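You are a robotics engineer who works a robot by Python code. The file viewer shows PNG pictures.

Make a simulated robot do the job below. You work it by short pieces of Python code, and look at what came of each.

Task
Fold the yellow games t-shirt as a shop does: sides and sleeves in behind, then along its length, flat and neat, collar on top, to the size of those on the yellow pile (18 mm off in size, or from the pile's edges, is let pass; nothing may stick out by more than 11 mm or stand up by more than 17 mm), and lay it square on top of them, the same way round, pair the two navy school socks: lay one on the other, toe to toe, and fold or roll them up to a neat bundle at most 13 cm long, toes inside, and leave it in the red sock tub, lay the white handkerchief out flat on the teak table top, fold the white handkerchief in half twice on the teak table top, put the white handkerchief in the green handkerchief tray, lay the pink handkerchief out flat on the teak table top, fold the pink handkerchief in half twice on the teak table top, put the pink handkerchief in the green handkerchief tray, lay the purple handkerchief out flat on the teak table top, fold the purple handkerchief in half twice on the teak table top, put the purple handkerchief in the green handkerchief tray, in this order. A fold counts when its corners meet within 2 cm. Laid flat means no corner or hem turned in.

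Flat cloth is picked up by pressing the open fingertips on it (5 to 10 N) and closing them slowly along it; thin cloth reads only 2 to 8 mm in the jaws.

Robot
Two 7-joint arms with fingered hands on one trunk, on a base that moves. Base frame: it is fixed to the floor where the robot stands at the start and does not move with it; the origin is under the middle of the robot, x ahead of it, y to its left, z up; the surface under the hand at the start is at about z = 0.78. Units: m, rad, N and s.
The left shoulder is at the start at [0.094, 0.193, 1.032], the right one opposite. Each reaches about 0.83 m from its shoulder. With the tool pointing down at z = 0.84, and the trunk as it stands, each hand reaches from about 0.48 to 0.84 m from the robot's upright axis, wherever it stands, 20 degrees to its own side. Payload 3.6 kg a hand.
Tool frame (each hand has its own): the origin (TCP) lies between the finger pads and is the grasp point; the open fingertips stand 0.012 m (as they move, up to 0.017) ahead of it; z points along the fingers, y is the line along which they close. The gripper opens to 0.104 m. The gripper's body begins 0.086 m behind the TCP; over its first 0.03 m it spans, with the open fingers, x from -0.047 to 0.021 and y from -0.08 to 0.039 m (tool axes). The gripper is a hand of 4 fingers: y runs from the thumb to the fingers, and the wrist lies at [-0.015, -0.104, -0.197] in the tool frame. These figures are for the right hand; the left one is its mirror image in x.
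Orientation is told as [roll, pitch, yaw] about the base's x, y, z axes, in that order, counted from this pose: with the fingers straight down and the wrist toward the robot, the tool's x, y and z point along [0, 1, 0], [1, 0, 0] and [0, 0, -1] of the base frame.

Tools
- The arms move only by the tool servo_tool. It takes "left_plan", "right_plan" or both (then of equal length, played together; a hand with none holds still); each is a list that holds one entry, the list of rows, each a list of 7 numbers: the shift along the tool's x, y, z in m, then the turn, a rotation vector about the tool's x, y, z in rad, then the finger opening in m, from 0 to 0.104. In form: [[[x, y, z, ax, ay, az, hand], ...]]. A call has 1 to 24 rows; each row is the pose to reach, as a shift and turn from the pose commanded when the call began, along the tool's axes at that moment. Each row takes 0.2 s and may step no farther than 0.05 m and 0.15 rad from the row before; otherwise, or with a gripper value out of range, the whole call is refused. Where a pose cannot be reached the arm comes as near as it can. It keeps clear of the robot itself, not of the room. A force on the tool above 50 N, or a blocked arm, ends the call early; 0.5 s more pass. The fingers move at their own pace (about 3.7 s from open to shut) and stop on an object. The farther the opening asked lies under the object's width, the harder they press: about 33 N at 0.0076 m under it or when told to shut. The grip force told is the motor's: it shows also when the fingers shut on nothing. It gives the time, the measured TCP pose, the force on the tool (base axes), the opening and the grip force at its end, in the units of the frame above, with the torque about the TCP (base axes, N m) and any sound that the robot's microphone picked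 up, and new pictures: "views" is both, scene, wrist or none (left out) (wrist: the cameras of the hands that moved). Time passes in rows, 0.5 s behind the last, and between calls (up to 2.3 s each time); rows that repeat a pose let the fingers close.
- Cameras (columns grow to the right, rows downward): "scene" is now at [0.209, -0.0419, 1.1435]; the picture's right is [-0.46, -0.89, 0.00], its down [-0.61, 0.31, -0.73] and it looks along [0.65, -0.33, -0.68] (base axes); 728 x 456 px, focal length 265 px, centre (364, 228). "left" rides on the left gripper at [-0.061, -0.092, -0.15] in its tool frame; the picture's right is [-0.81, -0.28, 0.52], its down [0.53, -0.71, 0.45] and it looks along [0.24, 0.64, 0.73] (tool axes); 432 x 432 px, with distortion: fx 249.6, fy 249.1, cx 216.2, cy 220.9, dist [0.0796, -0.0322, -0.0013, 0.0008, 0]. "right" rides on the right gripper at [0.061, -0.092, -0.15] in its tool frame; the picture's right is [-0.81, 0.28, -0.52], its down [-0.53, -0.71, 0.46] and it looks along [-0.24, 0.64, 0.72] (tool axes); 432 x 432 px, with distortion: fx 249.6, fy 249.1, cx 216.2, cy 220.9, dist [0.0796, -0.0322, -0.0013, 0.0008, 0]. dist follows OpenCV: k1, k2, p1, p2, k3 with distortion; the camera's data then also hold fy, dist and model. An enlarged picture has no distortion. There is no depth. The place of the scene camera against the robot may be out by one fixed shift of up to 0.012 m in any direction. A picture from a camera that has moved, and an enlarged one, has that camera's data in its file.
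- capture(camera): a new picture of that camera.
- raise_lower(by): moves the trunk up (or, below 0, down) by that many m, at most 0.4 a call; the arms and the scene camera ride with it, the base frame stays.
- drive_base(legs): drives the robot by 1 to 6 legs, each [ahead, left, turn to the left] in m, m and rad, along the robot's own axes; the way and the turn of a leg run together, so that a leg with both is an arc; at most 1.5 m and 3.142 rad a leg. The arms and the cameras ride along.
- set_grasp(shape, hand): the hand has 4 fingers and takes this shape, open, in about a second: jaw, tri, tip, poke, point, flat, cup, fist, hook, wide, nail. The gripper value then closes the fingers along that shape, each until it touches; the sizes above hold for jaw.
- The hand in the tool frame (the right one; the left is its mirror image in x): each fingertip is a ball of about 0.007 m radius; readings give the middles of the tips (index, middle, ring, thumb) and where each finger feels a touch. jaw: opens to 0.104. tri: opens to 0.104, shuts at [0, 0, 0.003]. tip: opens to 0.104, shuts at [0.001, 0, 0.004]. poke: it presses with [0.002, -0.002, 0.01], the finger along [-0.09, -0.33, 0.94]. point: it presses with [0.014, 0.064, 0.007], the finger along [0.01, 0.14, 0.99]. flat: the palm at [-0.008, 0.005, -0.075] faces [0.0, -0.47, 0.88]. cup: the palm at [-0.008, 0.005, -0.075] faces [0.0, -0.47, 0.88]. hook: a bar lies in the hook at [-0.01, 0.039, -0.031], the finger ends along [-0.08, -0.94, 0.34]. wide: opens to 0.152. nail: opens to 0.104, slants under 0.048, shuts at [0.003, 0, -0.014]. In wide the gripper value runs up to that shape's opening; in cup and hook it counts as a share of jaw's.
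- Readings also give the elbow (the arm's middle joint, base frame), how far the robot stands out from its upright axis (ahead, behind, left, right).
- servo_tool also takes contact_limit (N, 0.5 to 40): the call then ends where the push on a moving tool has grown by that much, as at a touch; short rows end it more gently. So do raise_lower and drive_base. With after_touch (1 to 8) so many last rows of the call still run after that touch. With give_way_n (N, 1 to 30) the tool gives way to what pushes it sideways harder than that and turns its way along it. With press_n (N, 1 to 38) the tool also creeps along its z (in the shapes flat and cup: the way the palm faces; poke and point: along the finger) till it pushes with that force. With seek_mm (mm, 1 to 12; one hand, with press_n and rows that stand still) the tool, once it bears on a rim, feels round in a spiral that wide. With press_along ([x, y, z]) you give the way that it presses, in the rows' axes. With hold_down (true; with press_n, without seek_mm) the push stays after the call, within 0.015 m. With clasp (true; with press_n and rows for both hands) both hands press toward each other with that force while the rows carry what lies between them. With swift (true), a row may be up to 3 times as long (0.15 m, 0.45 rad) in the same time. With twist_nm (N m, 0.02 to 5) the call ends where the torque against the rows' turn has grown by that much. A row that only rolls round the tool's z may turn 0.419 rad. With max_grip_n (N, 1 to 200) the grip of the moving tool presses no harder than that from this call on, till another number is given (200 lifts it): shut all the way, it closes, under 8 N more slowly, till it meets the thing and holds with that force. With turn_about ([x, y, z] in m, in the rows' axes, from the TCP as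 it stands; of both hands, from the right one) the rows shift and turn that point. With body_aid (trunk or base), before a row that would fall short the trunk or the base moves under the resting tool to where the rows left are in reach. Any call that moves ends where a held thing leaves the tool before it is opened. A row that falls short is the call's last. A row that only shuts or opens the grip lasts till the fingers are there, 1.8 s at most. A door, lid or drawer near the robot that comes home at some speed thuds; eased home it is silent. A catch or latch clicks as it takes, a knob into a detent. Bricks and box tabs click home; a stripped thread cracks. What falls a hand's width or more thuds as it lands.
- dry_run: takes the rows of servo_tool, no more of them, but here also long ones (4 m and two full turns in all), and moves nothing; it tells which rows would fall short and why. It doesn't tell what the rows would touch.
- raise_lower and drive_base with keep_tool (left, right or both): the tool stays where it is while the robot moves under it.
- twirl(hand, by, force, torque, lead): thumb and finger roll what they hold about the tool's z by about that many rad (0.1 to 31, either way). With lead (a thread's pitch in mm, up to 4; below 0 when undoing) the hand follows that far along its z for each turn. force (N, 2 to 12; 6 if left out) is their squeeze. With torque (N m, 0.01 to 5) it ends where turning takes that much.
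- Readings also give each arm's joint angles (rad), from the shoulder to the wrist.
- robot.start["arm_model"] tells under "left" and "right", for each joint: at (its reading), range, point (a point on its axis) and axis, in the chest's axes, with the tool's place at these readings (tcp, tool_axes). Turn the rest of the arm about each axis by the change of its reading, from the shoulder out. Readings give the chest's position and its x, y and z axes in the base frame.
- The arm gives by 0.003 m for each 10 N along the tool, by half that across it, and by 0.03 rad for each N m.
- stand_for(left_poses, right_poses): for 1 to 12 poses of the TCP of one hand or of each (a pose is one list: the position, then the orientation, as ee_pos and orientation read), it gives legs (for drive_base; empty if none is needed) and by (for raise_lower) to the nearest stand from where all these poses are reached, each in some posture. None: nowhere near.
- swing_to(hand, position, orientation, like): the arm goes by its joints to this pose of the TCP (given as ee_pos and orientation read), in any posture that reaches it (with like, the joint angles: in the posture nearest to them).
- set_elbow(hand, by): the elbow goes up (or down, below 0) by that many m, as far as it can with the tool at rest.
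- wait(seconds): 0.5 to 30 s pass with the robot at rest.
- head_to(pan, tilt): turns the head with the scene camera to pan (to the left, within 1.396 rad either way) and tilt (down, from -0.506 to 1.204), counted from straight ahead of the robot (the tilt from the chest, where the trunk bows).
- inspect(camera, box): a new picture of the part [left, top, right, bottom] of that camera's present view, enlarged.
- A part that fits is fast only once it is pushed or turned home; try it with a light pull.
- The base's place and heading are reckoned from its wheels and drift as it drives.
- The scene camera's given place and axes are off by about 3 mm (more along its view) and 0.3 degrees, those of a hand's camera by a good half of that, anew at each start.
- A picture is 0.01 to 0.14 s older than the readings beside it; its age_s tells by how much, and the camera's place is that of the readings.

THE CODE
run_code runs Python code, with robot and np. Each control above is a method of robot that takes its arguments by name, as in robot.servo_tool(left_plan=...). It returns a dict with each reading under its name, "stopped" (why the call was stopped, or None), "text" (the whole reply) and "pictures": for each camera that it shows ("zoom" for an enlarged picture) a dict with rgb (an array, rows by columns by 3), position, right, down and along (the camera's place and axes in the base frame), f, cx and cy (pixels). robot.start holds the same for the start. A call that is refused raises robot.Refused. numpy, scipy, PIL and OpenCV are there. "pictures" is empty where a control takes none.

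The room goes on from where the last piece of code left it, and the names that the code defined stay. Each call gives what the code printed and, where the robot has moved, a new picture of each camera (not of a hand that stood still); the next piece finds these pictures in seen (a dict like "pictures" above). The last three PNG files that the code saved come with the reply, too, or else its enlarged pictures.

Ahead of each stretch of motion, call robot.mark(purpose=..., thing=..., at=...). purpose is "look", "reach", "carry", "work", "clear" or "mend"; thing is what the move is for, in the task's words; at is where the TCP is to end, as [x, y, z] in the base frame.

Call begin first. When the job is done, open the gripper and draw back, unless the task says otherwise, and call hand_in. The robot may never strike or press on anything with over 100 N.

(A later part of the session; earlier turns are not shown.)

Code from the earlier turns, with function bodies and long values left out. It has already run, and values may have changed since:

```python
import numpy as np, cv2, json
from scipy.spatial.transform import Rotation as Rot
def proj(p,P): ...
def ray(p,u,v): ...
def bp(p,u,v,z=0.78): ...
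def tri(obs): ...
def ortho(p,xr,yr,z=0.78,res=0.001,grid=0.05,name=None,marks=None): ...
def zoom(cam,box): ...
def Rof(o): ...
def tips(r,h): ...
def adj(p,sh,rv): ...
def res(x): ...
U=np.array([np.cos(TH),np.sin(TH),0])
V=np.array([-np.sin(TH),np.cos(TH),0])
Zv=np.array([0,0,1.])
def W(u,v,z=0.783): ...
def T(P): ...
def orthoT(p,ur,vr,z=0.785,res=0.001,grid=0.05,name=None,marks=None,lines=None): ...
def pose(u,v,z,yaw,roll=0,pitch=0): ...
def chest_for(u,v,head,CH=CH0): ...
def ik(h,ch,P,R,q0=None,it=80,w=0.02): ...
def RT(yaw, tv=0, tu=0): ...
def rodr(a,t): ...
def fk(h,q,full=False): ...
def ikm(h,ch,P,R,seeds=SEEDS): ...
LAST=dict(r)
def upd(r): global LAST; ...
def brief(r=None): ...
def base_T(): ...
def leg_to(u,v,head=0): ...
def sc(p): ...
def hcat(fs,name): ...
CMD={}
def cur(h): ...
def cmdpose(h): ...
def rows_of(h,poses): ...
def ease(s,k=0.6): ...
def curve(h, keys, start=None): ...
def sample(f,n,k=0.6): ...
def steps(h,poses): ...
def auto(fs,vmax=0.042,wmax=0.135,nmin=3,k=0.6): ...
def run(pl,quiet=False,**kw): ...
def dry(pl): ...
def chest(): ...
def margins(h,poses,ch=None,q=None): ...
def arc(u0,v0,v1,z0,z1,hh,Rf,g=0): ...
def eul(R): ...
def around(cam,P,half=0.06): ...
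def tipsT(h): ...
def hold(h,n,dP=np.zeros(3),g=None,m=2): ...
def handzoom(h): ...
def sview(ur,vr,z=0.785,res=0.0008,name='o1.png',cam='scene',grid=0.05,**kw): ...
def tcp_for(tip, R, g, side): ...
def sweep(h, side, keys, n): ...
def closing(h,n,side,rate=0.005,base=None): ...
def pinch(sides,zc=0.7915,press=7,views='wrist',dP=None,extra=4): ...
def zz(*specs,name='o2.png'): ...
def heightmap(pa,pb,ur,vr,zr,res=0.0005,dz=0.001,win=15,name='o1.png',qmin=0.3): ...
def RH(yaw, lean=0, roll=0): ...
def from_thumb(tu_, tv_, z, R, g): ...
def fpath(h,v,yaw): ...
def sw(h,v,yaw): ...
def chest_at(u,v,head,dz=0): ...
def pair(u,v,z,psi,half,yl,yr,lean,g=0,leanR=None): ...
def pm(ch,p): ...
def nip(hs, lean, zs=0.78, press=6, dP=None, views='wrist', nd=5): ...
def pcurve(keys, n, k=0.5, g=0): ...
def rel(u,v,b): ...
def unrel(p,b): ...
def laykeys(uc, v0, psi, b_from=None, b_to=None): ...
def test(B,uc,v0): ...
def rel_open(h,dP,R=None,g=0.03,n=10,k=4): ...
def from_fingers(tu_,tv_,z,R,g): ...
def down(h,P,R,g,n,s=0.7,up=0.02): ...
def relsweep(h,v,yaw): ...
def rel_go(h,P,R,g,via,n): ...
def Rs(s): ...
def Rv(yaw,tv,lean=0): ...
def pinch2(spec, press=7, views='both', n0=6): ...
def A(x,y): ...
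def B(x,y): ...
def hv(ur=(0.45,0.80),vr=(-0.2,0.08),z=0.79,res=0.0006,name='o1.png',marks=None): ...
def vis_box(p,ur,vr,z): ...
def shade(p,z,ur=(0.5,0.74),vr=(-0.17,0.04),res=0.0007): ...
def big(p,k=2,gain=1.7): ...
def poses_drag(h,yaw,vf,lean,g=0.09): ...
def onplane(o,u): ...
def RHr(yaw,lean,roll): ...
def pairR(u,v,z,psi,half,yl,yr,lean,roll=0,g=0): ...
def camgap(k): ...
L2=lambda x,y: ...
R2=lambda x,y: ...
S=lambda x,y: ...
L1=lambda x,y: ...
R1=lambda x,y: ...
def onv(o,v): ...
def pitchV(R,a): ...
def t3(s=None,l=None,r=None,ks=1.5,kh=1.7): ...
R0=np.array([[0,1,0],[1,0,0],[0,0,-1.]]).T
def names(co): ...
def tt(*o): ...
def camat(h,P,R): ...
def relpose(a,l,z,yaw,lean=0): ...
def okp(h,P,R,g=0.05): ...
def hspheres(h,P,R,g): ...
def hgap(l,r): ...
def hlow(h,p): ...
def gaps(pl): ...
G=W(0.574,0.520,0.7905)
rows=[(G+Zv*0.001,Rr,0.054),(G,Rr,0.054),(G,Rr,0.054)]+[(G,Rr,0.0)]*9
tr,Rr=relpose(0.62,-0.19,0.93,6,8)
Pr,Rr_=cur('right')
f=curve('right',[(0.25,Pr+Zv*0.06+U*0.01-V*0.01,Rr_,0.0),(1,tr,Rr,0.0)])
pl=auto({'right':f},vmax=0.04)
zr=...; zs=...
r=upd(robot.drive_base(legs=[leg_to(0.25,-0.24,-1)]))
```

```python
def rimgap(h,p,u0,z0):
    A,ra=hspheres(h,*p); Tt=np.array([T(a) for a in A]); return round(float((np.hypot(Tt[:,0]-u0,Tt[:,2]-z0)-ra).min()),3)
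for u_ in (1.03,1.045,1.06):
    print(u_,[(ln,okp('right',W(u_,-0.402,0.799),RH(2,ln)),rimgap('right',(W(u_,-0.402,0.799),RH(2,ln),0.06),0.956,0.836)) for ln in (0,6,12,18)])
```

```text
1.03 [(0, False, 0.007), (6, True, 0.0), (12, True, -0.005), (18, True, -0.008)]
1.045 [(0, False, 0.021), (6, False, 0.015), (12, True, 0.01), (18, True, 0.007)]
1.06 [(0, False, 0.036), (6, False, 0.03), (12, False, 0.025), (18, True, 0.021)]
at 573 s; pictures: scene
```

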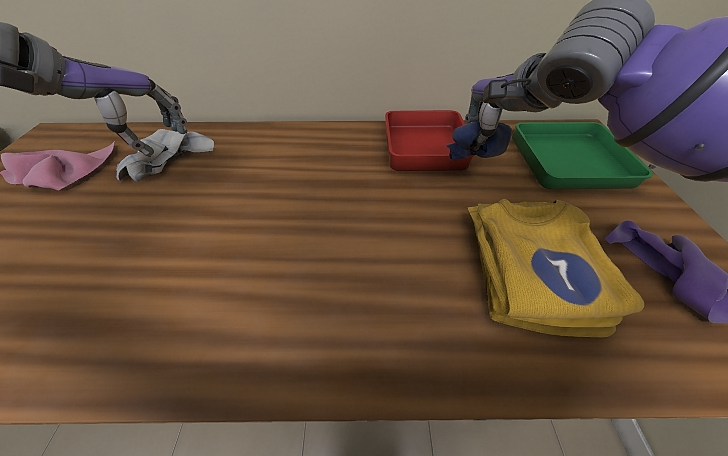

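```python
Rr=RH(2,17); G=W(1.055,-0.402,0.801)
f=curve('right',[(0.5,W(1.025,-0.406,0.892),RH(3,16),0.0),(0.75,G+Zv*0.045-U*0.002,Rr,0.0),(1,G,Rr,0.0)])
rows=auto({'right':f},vmax=0.035)['right']
for g in np.arange(0.013,0.081,0.0061): rows.append((G+Zv*(g/2*np.sin(np.radians(17))-0.001),Rr,g))
rows.append(rows[-1]); n1=len(rows)
print([rimgap('right',p,0.956,0.836) for p in rows]); r=dry({'right':rows})
if r['text'].startswith('every'):
    robot.mark(purpose='carry',thing='navy school socks',at=list(map(float,G)))
    r=run({'right':rows},views='both',contact_limit=8) if False else run({'right':rows},views='both')
    zr=zoom('right',[60,130,330,400]); big(zr,1.8,2.0).save('b.png')
    zs=sc(zoom('scene',[370,90,500,180])); big(zs,1.8,1.4).save('a.png')
```

```text
[0.105, 0.09, 0.077, 0.067, 0.068, 0.067, 0.061, 0.047, 0.036, 0.029, 0.026, 0.025, 0.023, 0.022, 0.022, 0.021, 0.02, 0.019, 0.018, 0.018, 0.017, 0.016, 0.015, 0.015, 0.015]
every row is in reach
right fingertips at the last pose, as now bent (base frame): [[0.912, -0.665, 0.809], [0.908, -0.685, 0.808], [0.901, -0.698, 0.811], [0.894, -0.669, 0.805]]
t 580.6 stopped None
  left T [0.854  0.1083 0.9502] ori [  0.5  -5.2 -29.1] F [-0.1, -0.1, 0.1] open 0.0486 grip 0.1 q [2.599, 1.18, -2.098, 1.525, -1.22, 0.766, 2.869]
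  right T [ 1.0554 -0.4021  0.811 ] ori [  0.1 -17.1   1.9] F [-1.0, -0.4, -0.6] open 0.0784 grip 0.2 q [1.817, 0.234, -1.244, 0.555, 0.824, -0.538, 0.466]
  > right joints allow a turn about the tool's z of: [0.524, 0.0]
  err right [ 0.0004 -0.0001 -0.0007] 0.003
at 581 s; pictures: scene, right, b.png, a.png
```

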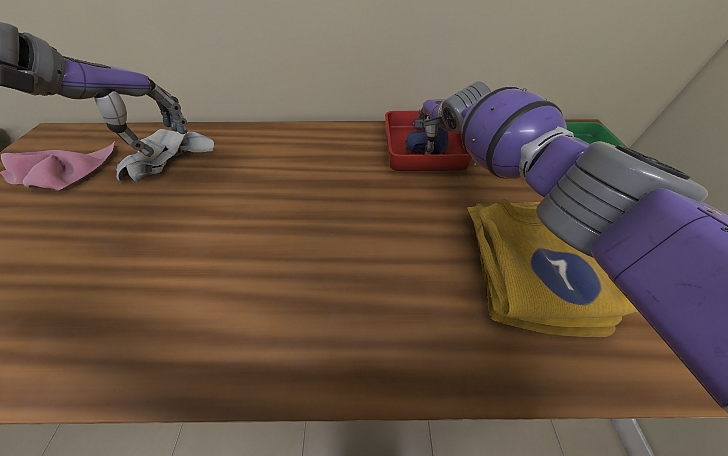

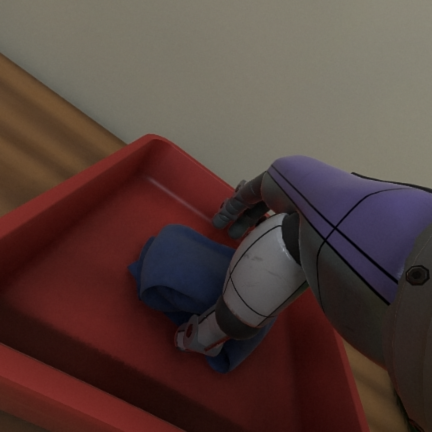

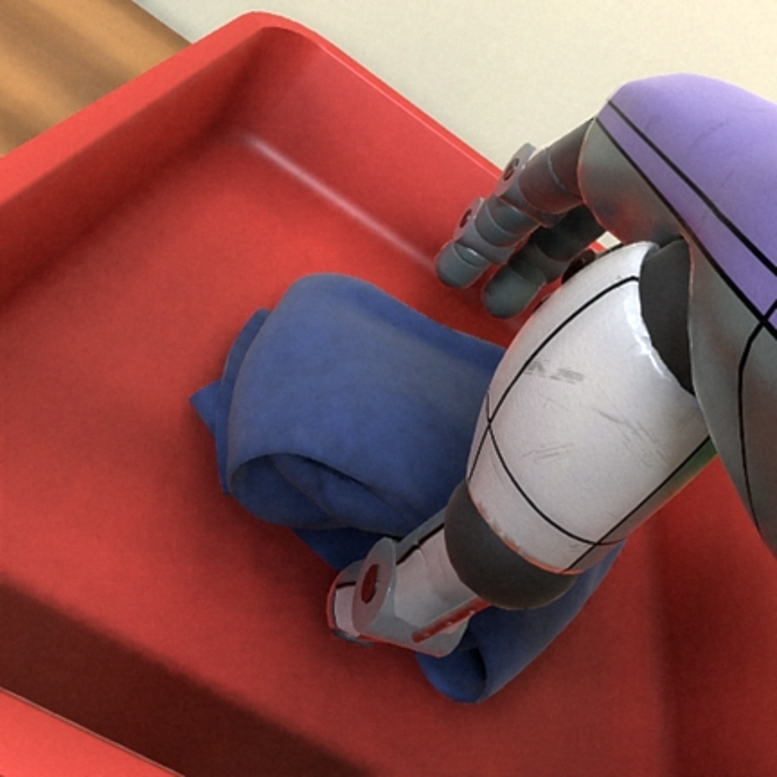

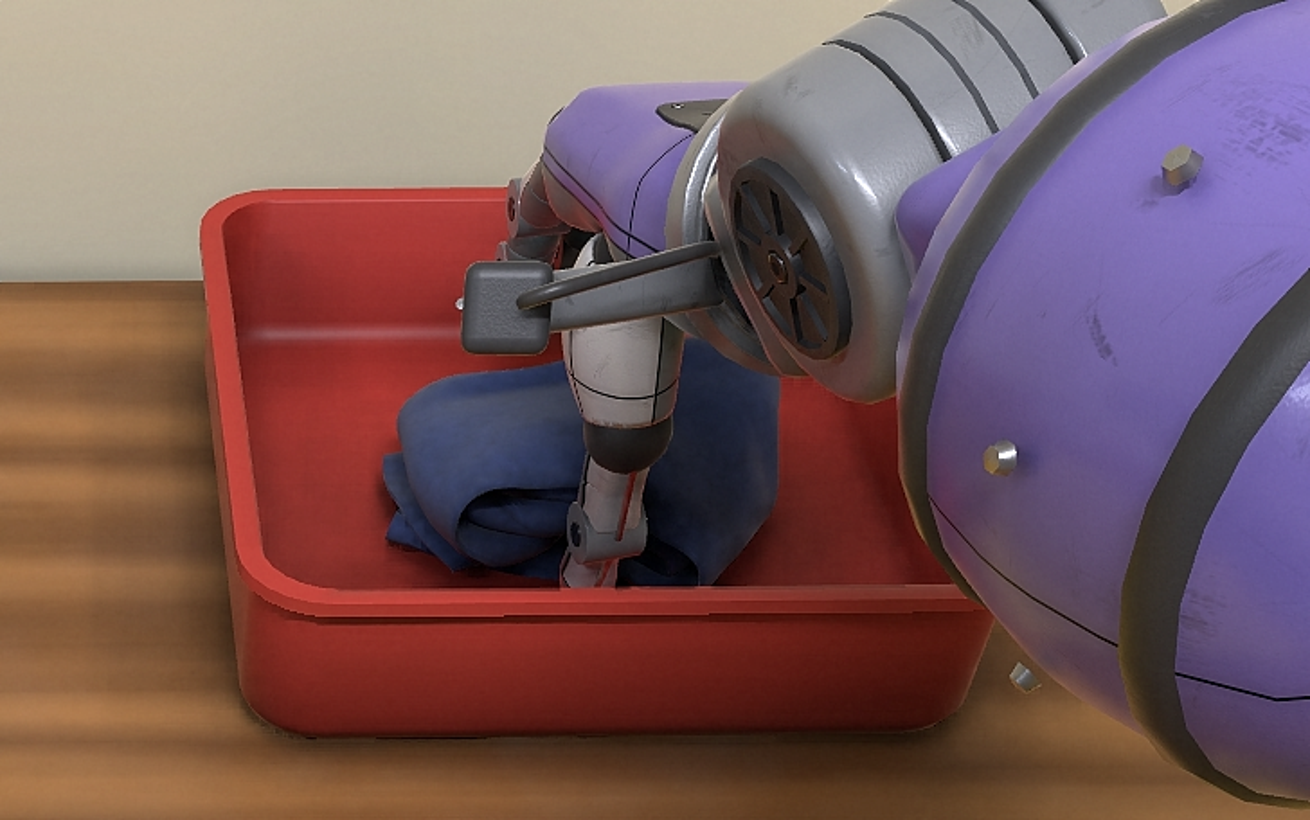

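```python
Pr,Rr_=cur('right'); tr,Rr=relpose(0.62,-0.26,0.95,22,5)
f=curve('right',[(0.35,Pr+Zv*0.07-U*0.004,Rr_,0.08),(1,tr,Rr,0.05)])
pl=auto({'right':f},vmax=0.04); r=dry(pl)
if r['text'].startswith('every'):
    robot.mark(purpose='clear',thing='navy school socks',at=list(map(float,tr)))
    r=run(pl,views='both',max_grip_n=200)
    hv((0.94,1.16),(-0.52,-0.29),z=0.797,res=0.0005)
    zs=sc(zoom('scene',[370,90,500,180])); big(zs,1.8,1.4).save('a.png')
```

```text
every row is in reach
right fingertips at the last pose, as now bent (base frame): [[0.737, -0.702, 0.952], [0.739, -0.719, 0.952], [0.74, -0.735, 0.955], [0.643, -0.716, 0.945]]
t 583.7 stopped None
  left T [0.854  0.1084 0.9502] ori [  0.4  -5.2 -29.1] F [-0.2, -0.2, 0.3] open 0.0486 grip 0.1 q [2.597, 1.18, -2.098, 1.525, -1.22, 0.766, 2.868]
  right T [ 0.8567 -0.5003  0.9515] ori [-0.3 -5.1 20.2] F [-0.6, 0.0, -0.3] open 0.0498 grip 0.0 q [1.908, 1.042, -1.155, 1.656, 1.318, -1.077, 0.222]
  > right joints allow a turn about the tool's z of: [2.793, -1.571]
  err right [-0.0002  0.0006  0.0015] 0.005
at 584 s; pictures: scene, right, o1.png, a.png
```

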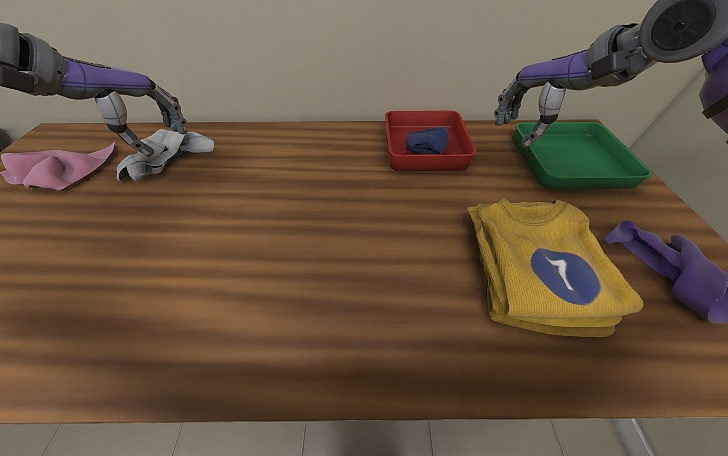

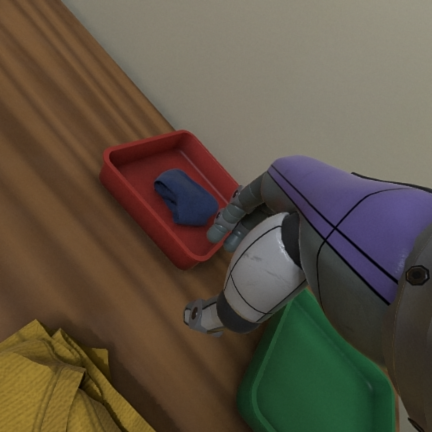

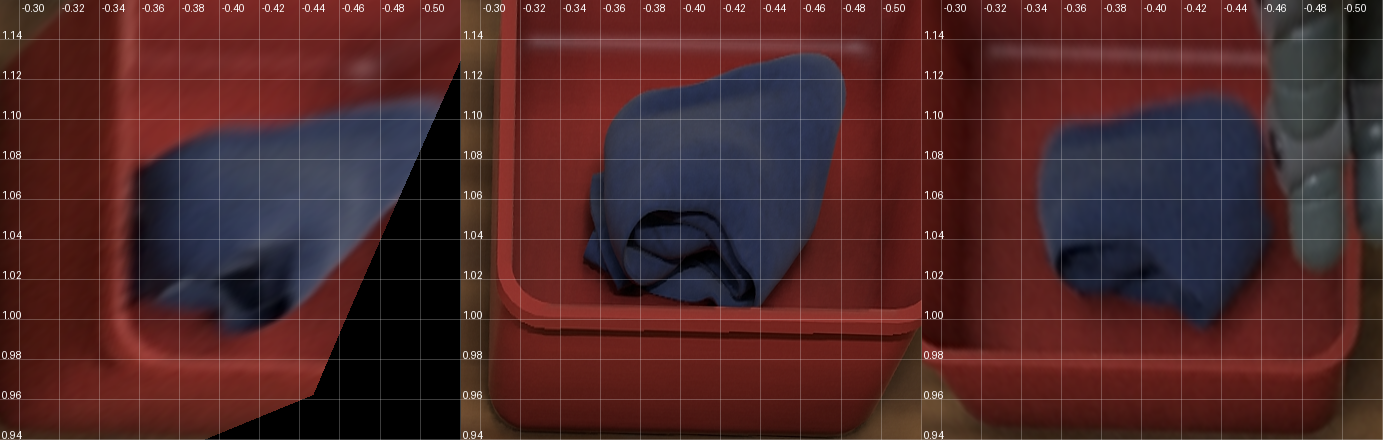

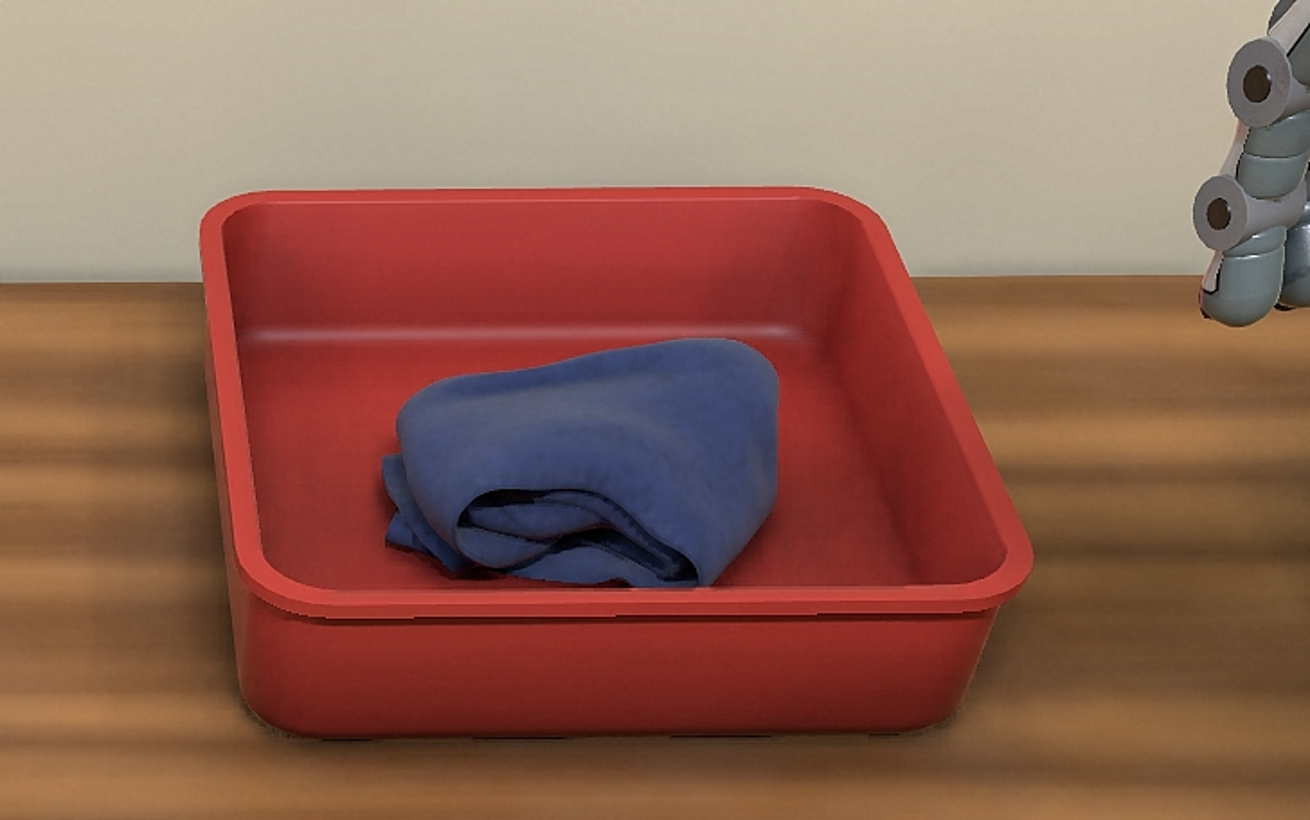

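```python
robot.mark(purpose='reach',thing='white handkerchief',at=list(map(float,W(0.86,-0.02,0.95))))
r=upd(robot.drive_base(legs=[leg_to(0.245,0.25,-1)])); brief(r); print(base_T(),LAST['stands out'])
hv((0.88,1.22),(0.10,0.44),z=0.79,res=0.0007)
zs=sc(zoom('scene',[300,110,430,200])); big(zs,1.9,1.2).save('a.png')
```

```text
t 588.3 stopped None
  left T [0.8469 0.5834 0.9501] ori [  0.4  -5.2 -28.1] F [0.3, 0.0, -0.1] open 0.0486 grip 0.1 q [2.597, 1.18, -2.098, 1.525, -1.22, 0.766, 2.868]
  right T [ 0.8608 -0.0248  0.9517] ori [-0.2 -4.8 21.2] F [-0.5, -0.6, -0.5] open 0.0499 grip 0.1 q [1.909, 1.038, -1.157, 1.651, 1.319, -1.084, 0.22]
(np.float64(0.24450510096945172), np.float64(0.24134271399799542), np.float64(-0.5001140431761346)) [0.68, 0.28, 0.54, 0.52]
at 588 s; pictures: scene, right, left, o1.png, a.png
```

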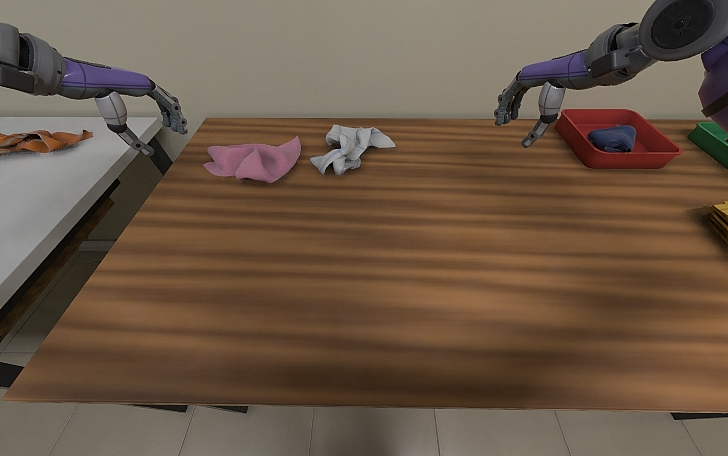

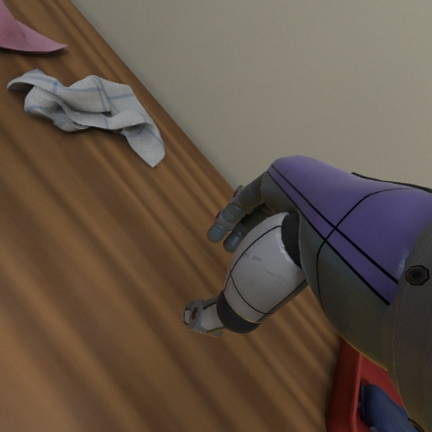

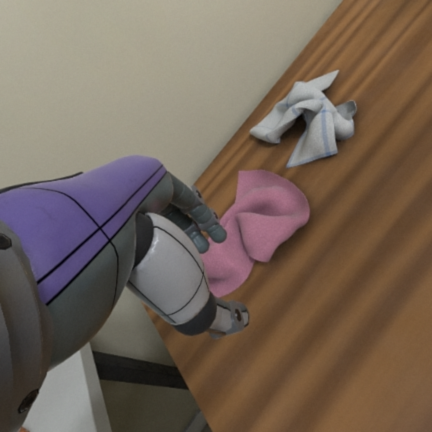

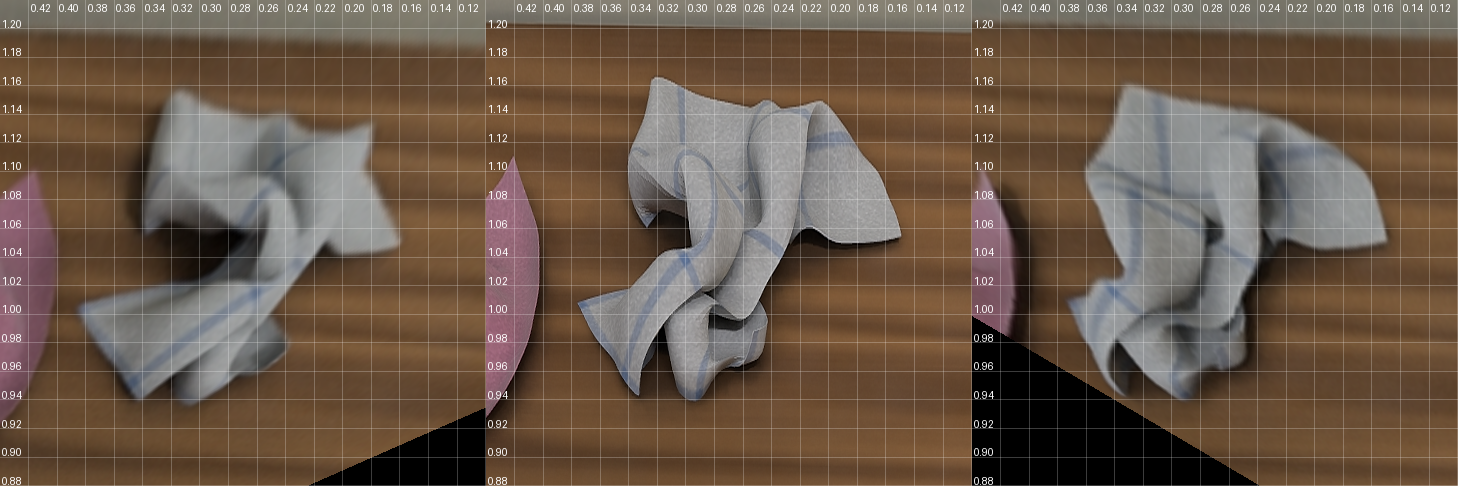

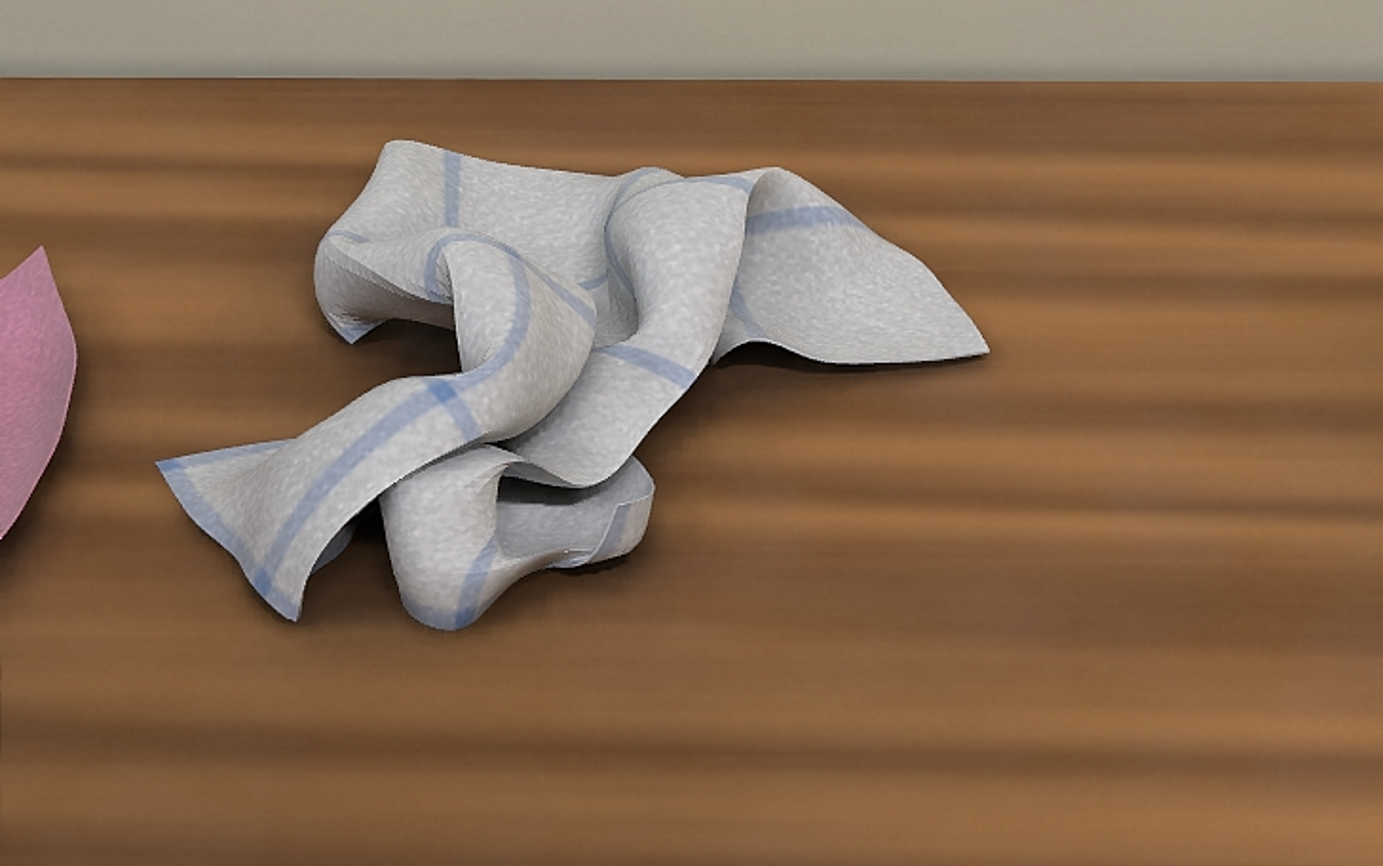

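```python
zl=zoom('left',[245,60,365,180]); zr=zoom('right',[0,40,170,180])
big(zl,1.8,1.3).save('t0.png'); big(zr,1.8,1.3).save('t1.png'); hcat(['t0.png','t1.png'],'b.png')
Rl=RH(-21,6); hov=W(0.995,0.350,0.835)
pl=auto({'left':curve('left',[(0.7,hov+Zv*0.04-U*0.02+V*0.03,Rl,0.034),(1,hov,Rl,0.034)])})
print(margins('left',pl['left']+[(hov-Zv*0.043,Rl,0)])); r=dry({'left':pl['left']+[(hov-Zv*0.043,Rl,0.03)]})
```

```text
[0.02, -0.028, -0.048, 0.02, 0.05, 0.04, 0.02, 0.02, 0.02, 0.02, 0.02, 0.02, 0.02]
left hand would fall short: row 6, 7, 8, 9, 10, 11, 12 (row 6: joint 3, 7 at its end (1 is at the shoulder); short by 0.024 m and 0.017 rad; another posture of the arm reaches the last pose; with body_aid the robot looks for a place from which the rows are in reach)
left fingertips at the last pose, as now bent (base frame): [[1.075, 0.046, 0.791], [1.085, 0.059, 0.791], [1.095, 0.073, 0.795], [1.027, 0.09, 0.785]]
at 588 s; pictures: scene, b.png
```

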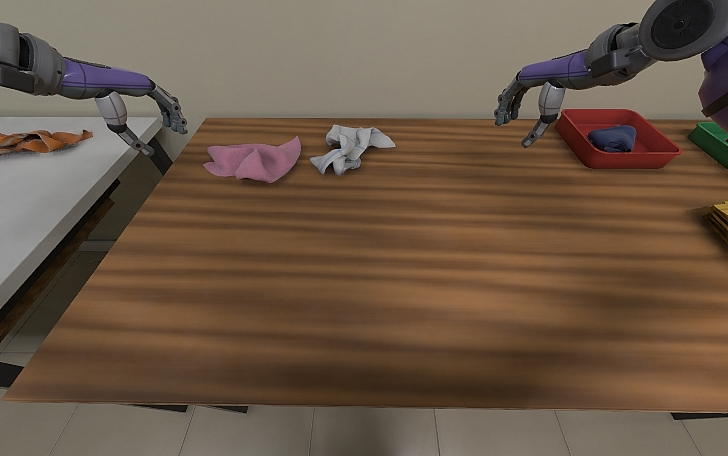

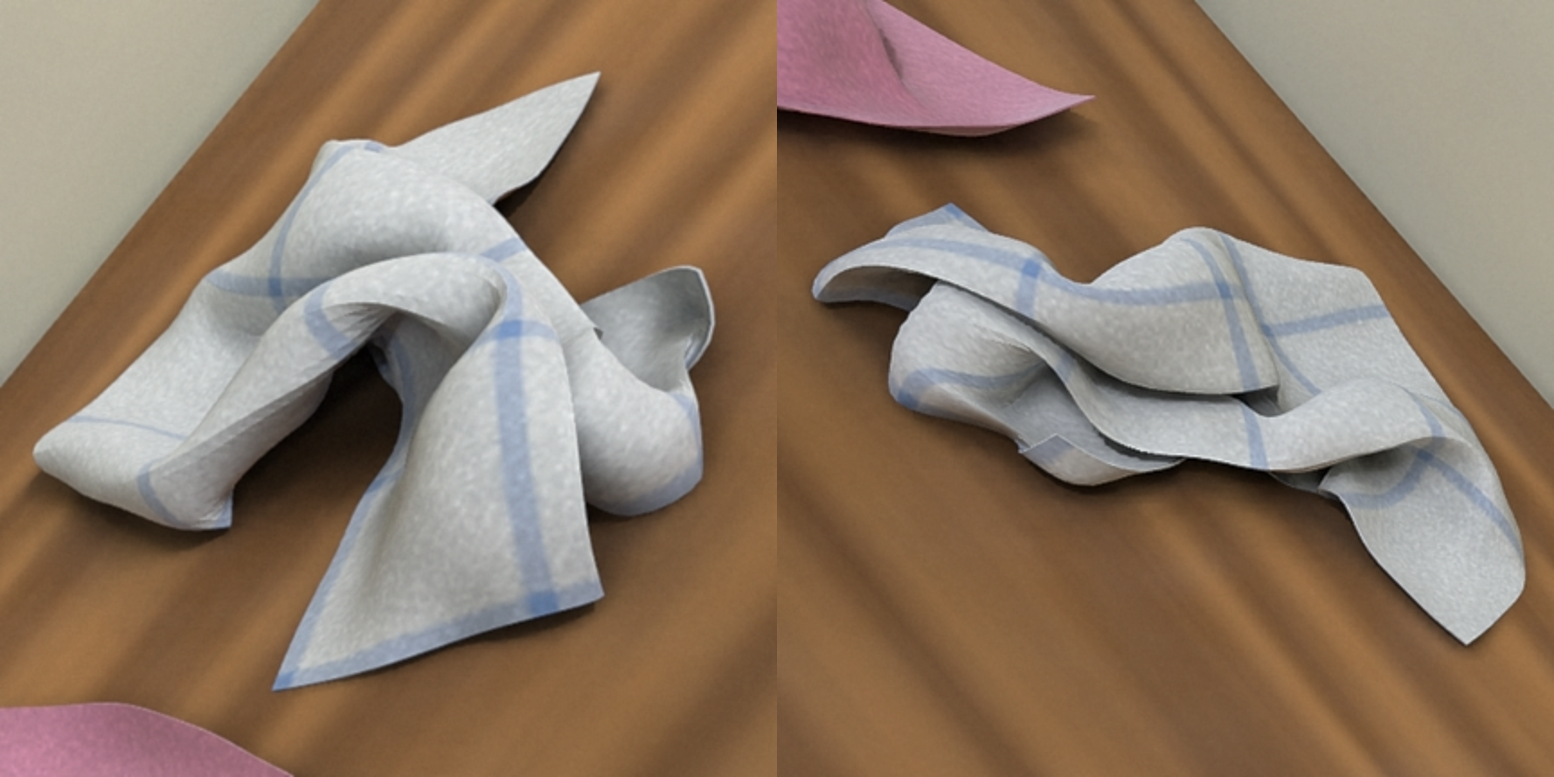

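```python
print('corner',tt((zs,157/1.9,461/1.9),(zl,274/1.8,690/1.8),(zr,(952-777)/1.8,204/1.8)))
print('edge B bend',tt((zs,295/1.9,620/1.9),(zl,603/1.8,596/1.8)),'cross',tt((zs,440/1.9,390/1.9),(zl,508/1.8,330/1.8),(zr,(1030-777)/1.8,268/1.8)))
print('corner11',tt((zs,989/1.9,351/1.9),(zl,600/1.8,72/1.8),(zr,(1466-777)/1.8,645/1.8)))
def ori(R): return [float(x) for x in Rot.from_matrix(R@R0.T).as_euler('xyz')]
tp=W(0.965,0.375,0.915)
robot.mark(purpose='reach',thing='white handkerchief',at=list(map(float,W(0.995,0.35,0.792))))
r=upd(robot.swing_to(hand='left',position=list(map(float,tp)),orientation=ori(Rl),like=[2.04,0.4,-1.6,1.0,1.3,-0.85,0.5])); brief(r)
```

```text
corner (array([1.0146, 0.3793, 0.7828]), np.float64(0.0033))
edge B bend (array([0.9472, 0.3354, 0.7834]), np.float64(0.003)) cross (array([0.9823, 0.2976, 0.8271]), np.float64(0.003))
corner11 (array([1.0562, 0.1507, 0.7854]), np.float64(0.0035))
t 591.8 stopped None
  left T [0.9652 0.3743 0.9153] ori [  0.   -6.1 -21. ] F [0.4, 0.0, 0.6] open 0.0488 grip 0.2 q [2.086, 0.586, -1.503, 1.206, 1.288, -0.873, 0.342]
  right T [ 0.8607 -0.0253  0.9517] ori [-0.2 -4.8 21.2] F [-0.6, -0.4, -0.1] open 0.0499 grip 0.0 q [1.909, 1.038, -1.155, 1.651, 1.319, -1.084, 0.22]
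at 592 s; pictures: scene, left
```

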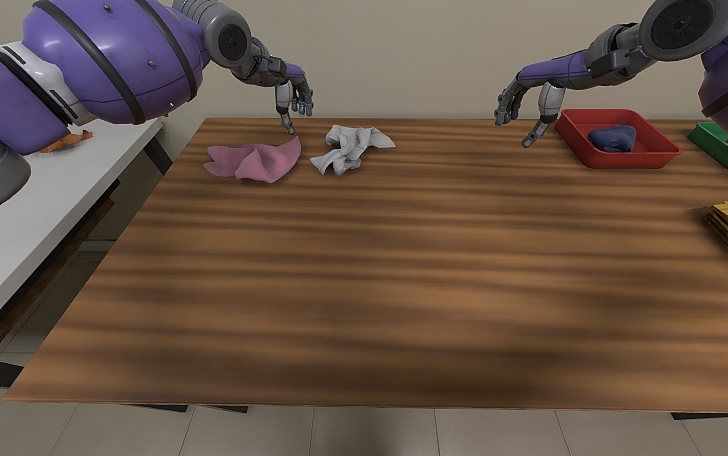

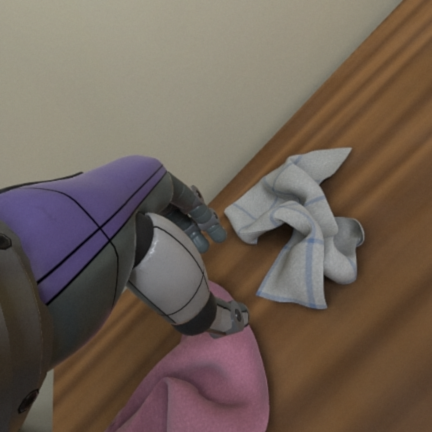

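```python
CMD['left']=0.049
Rl=RH(-22,2); G=W(1.001,0.351,0.7905)
pl=auto({'left':curve('left',[(0.65,G+Zv*0.05-U*0.003+V*0.003,Rl,0.03),(1,G+Zv*0.012,Rl,0.03)])},vmax=0.035)
r=dry({'left':pl['left']+[(G,Rl,0.03)]})
if r['text'].startswith('every'):
    r=run(pl,quiet=True,views='wrist')
    zl=zoom('left',[150,170,380,400]); big(zl,1.8,1.3).save('t0.png')
    r=pinch({'left':0},zc=0.7905,press=6,views='both',extra=3)
    zl=zoom('left',[150,170,380,400]); big(zl,1.8,1.3).save('t1.png'); hcat(['t0.png','t1.png'],'b.png')
    zs=sc(zoom('scene',[280,110,410,200])); big(zs,1.9,1.2).save('a.png')
```

```text
every row is in reach
left fingertips at the last pose, as now bent (base frame): [[1.08, 0.045, 0.787], [1.091, 0.059, 0.787], [1.101, 0.072, 0.791], [1.033, 0.09, 0.786]]
t 596.8 stopped None
  left T [1.0011 0.3513 0.7909] ori [ -0.2  -2.3 -22. ] F [-0.1, -0.4, 6.8] open 0.0042 grip 32.6 q [1.881, 0.253, -1.419, 0.602, 1.391, -0.733, -0.044]
  right T [ 0.8601 -0.0253  0.952 ] ori [-0.2 -4.9 21.2] F [-0.5, -0.4, -0.3] open 0.0499 grip 0.1 q [1.909, 1.038, -1.155, 1.651, 1.319, -1.084, 0.22]
  > left joints allow a turn about the tool's z of: [0.0, -1.047]
  err left [ 0.0012 -0.0005  0.0004] 0.007
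at 597 s; pictures: scene, left, b.png, a.png
```

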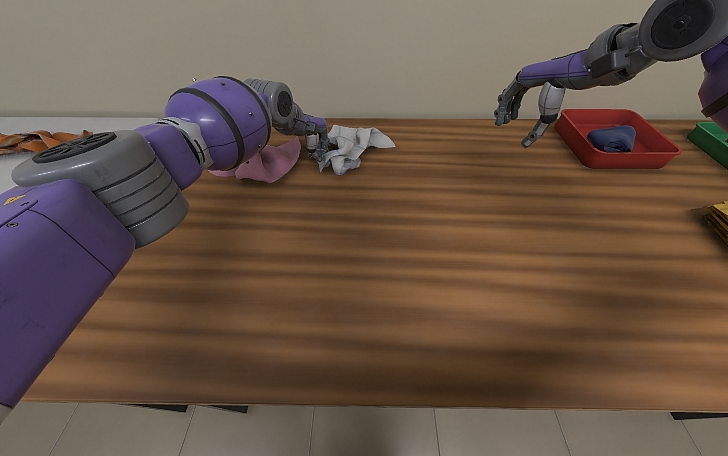

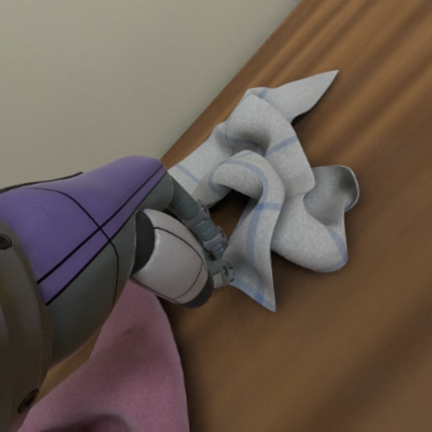

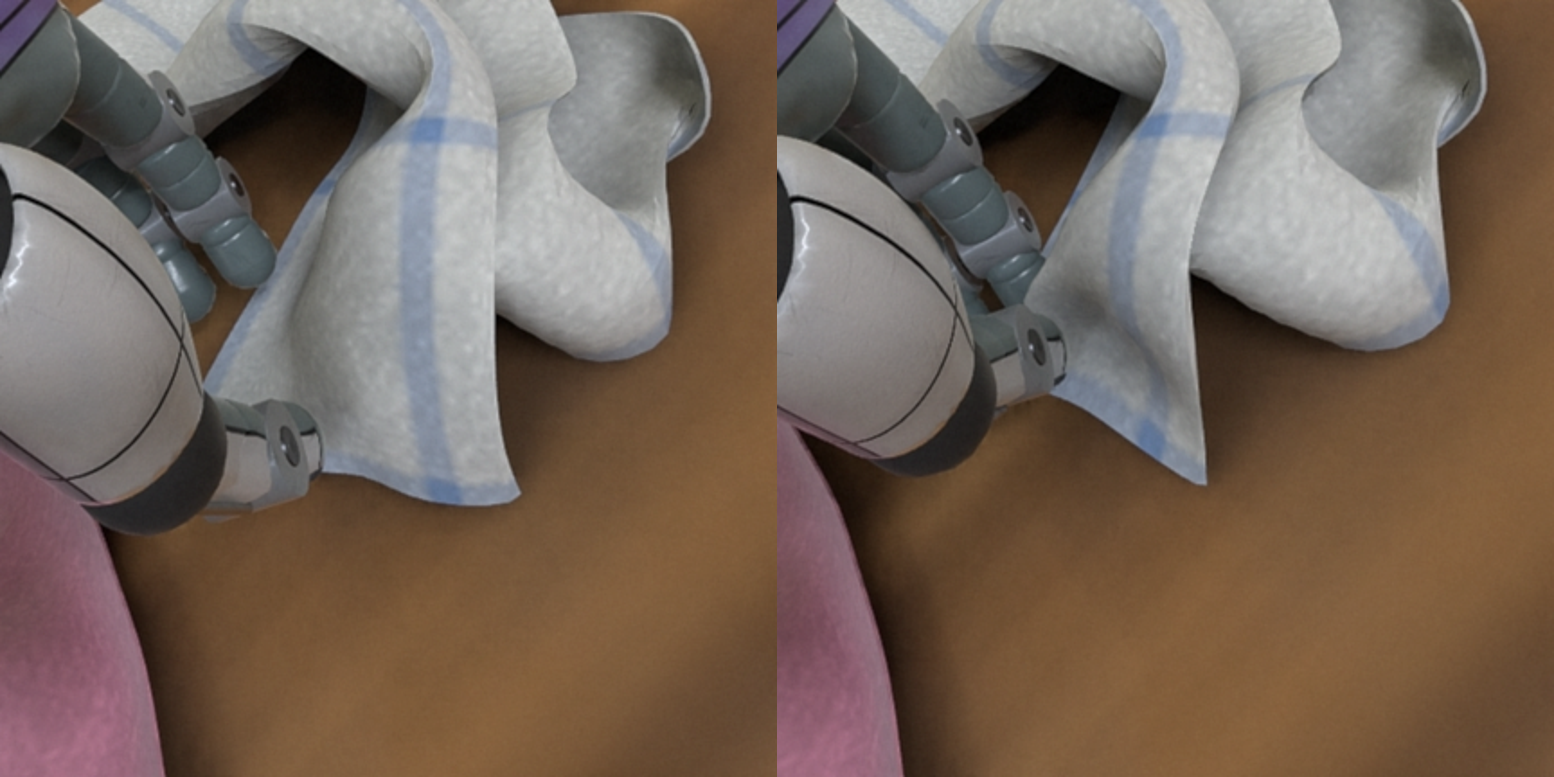

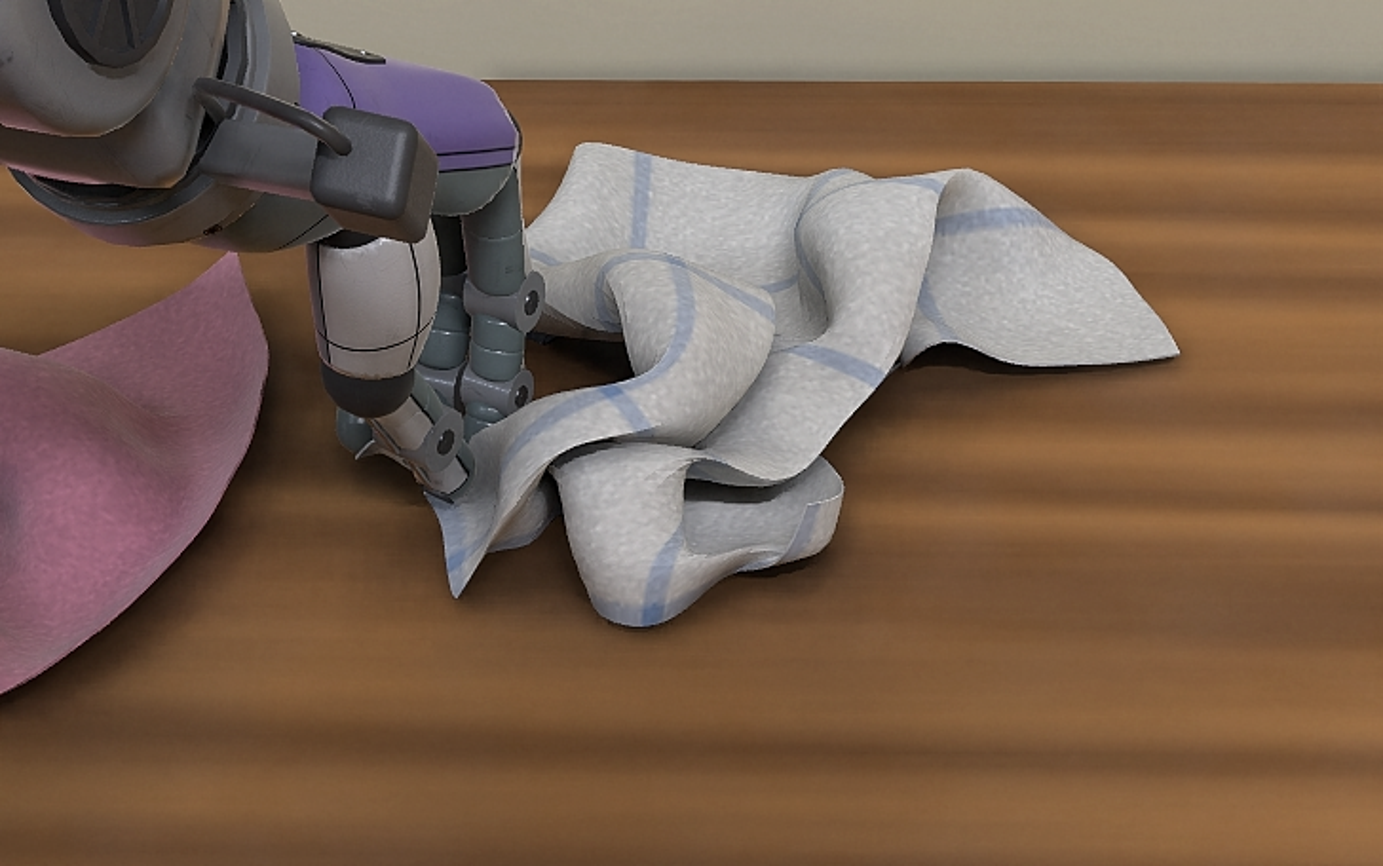

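```python
Pl,Rl_=cur('left'); top=W(0.84,0.31,1.17)
f=curve('left',[(0.3,W(0.985,0.33,0.91),RH(-24,10),0.0),(0.65,W(0.92,0.315,1.06),RH(-28,20),0.0),(1,top,RH(-32,28),0.0)])
pl=auto({'left':f},vmax=0.042); print(margins('left',pl['left'])); r=dry(pl)
if r['text'].startswith('every'):
    robot.mark(purpose='work',thing='white handkerchief',at=list(map(float,top)))
    r=run(pl,views='both')
```

```text
[0.63, 0.7, 0.74, 0.77, 0.81, 0.85, 0.9, 0.94, 0.9, 0.87, 0.84, 0.82, 0.77, 0.73, 0.7, 0.68]
every row is in reach
left fingertips at the last pose, as now bent (base frame): [[0.897, 0.058, 1.171], [0.906, 0.074, 1.17], [0.917, 0.087, 1.17], [0.89, 0.071, 1.168]]
t 600.4 stopped None
  left T [0.8412 0.3087 1.1688] ori [  0.2 -27.4 -32.1] F [0.3, -0.2, -0.1] open 0.0023 grip 33.4 q [2.363, 0.813, -1.239, 1.826, 1.283, -1.03, 0.59]
  right T [ 0.8606 -0.0254  0.9513] ori [-0.1 -4.8 21.2] F [-0.7, -0.5, -0.5] open 0.0499 grip 0.0 q [1.911, 1.038, -1.155, 1.651, 1.321, -1.086, 0.22]
  > left joints allow a turn about the tool's z of: [2.094, -2.967]
  err left [ 0.0012 -0.0013 -0.0012] 0.011
at 600 s; pictures: scene, left
```

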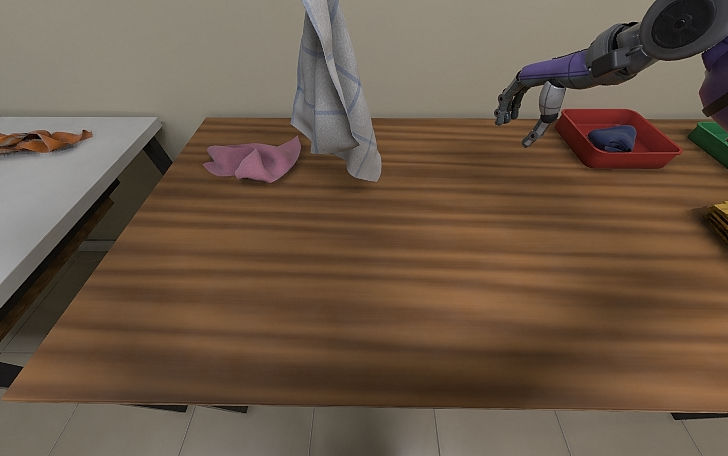

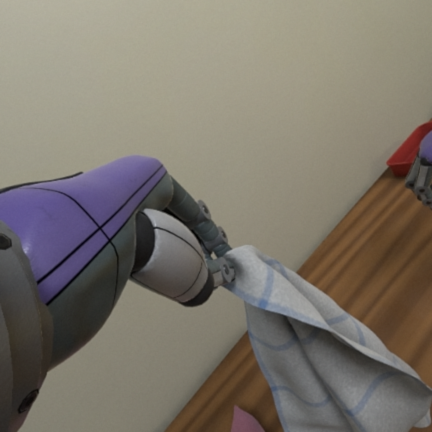

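```python
zs=sc(zoom('scene',[220,0,460,200])); big(zs,1.9,1.3).save('a.png')
pR=robot.capture(camera='right')['pictures']['right']; zl=zoom('left',[200,200,432,432])
big(zl,1.8,1.3).save('t0.png'); big(pR,1.8,1.3).save('t1.png'); hcat(['t0.png','t1.png'],'b.png')
```

```text
at 604 s; pictures: a.png, b.png
```

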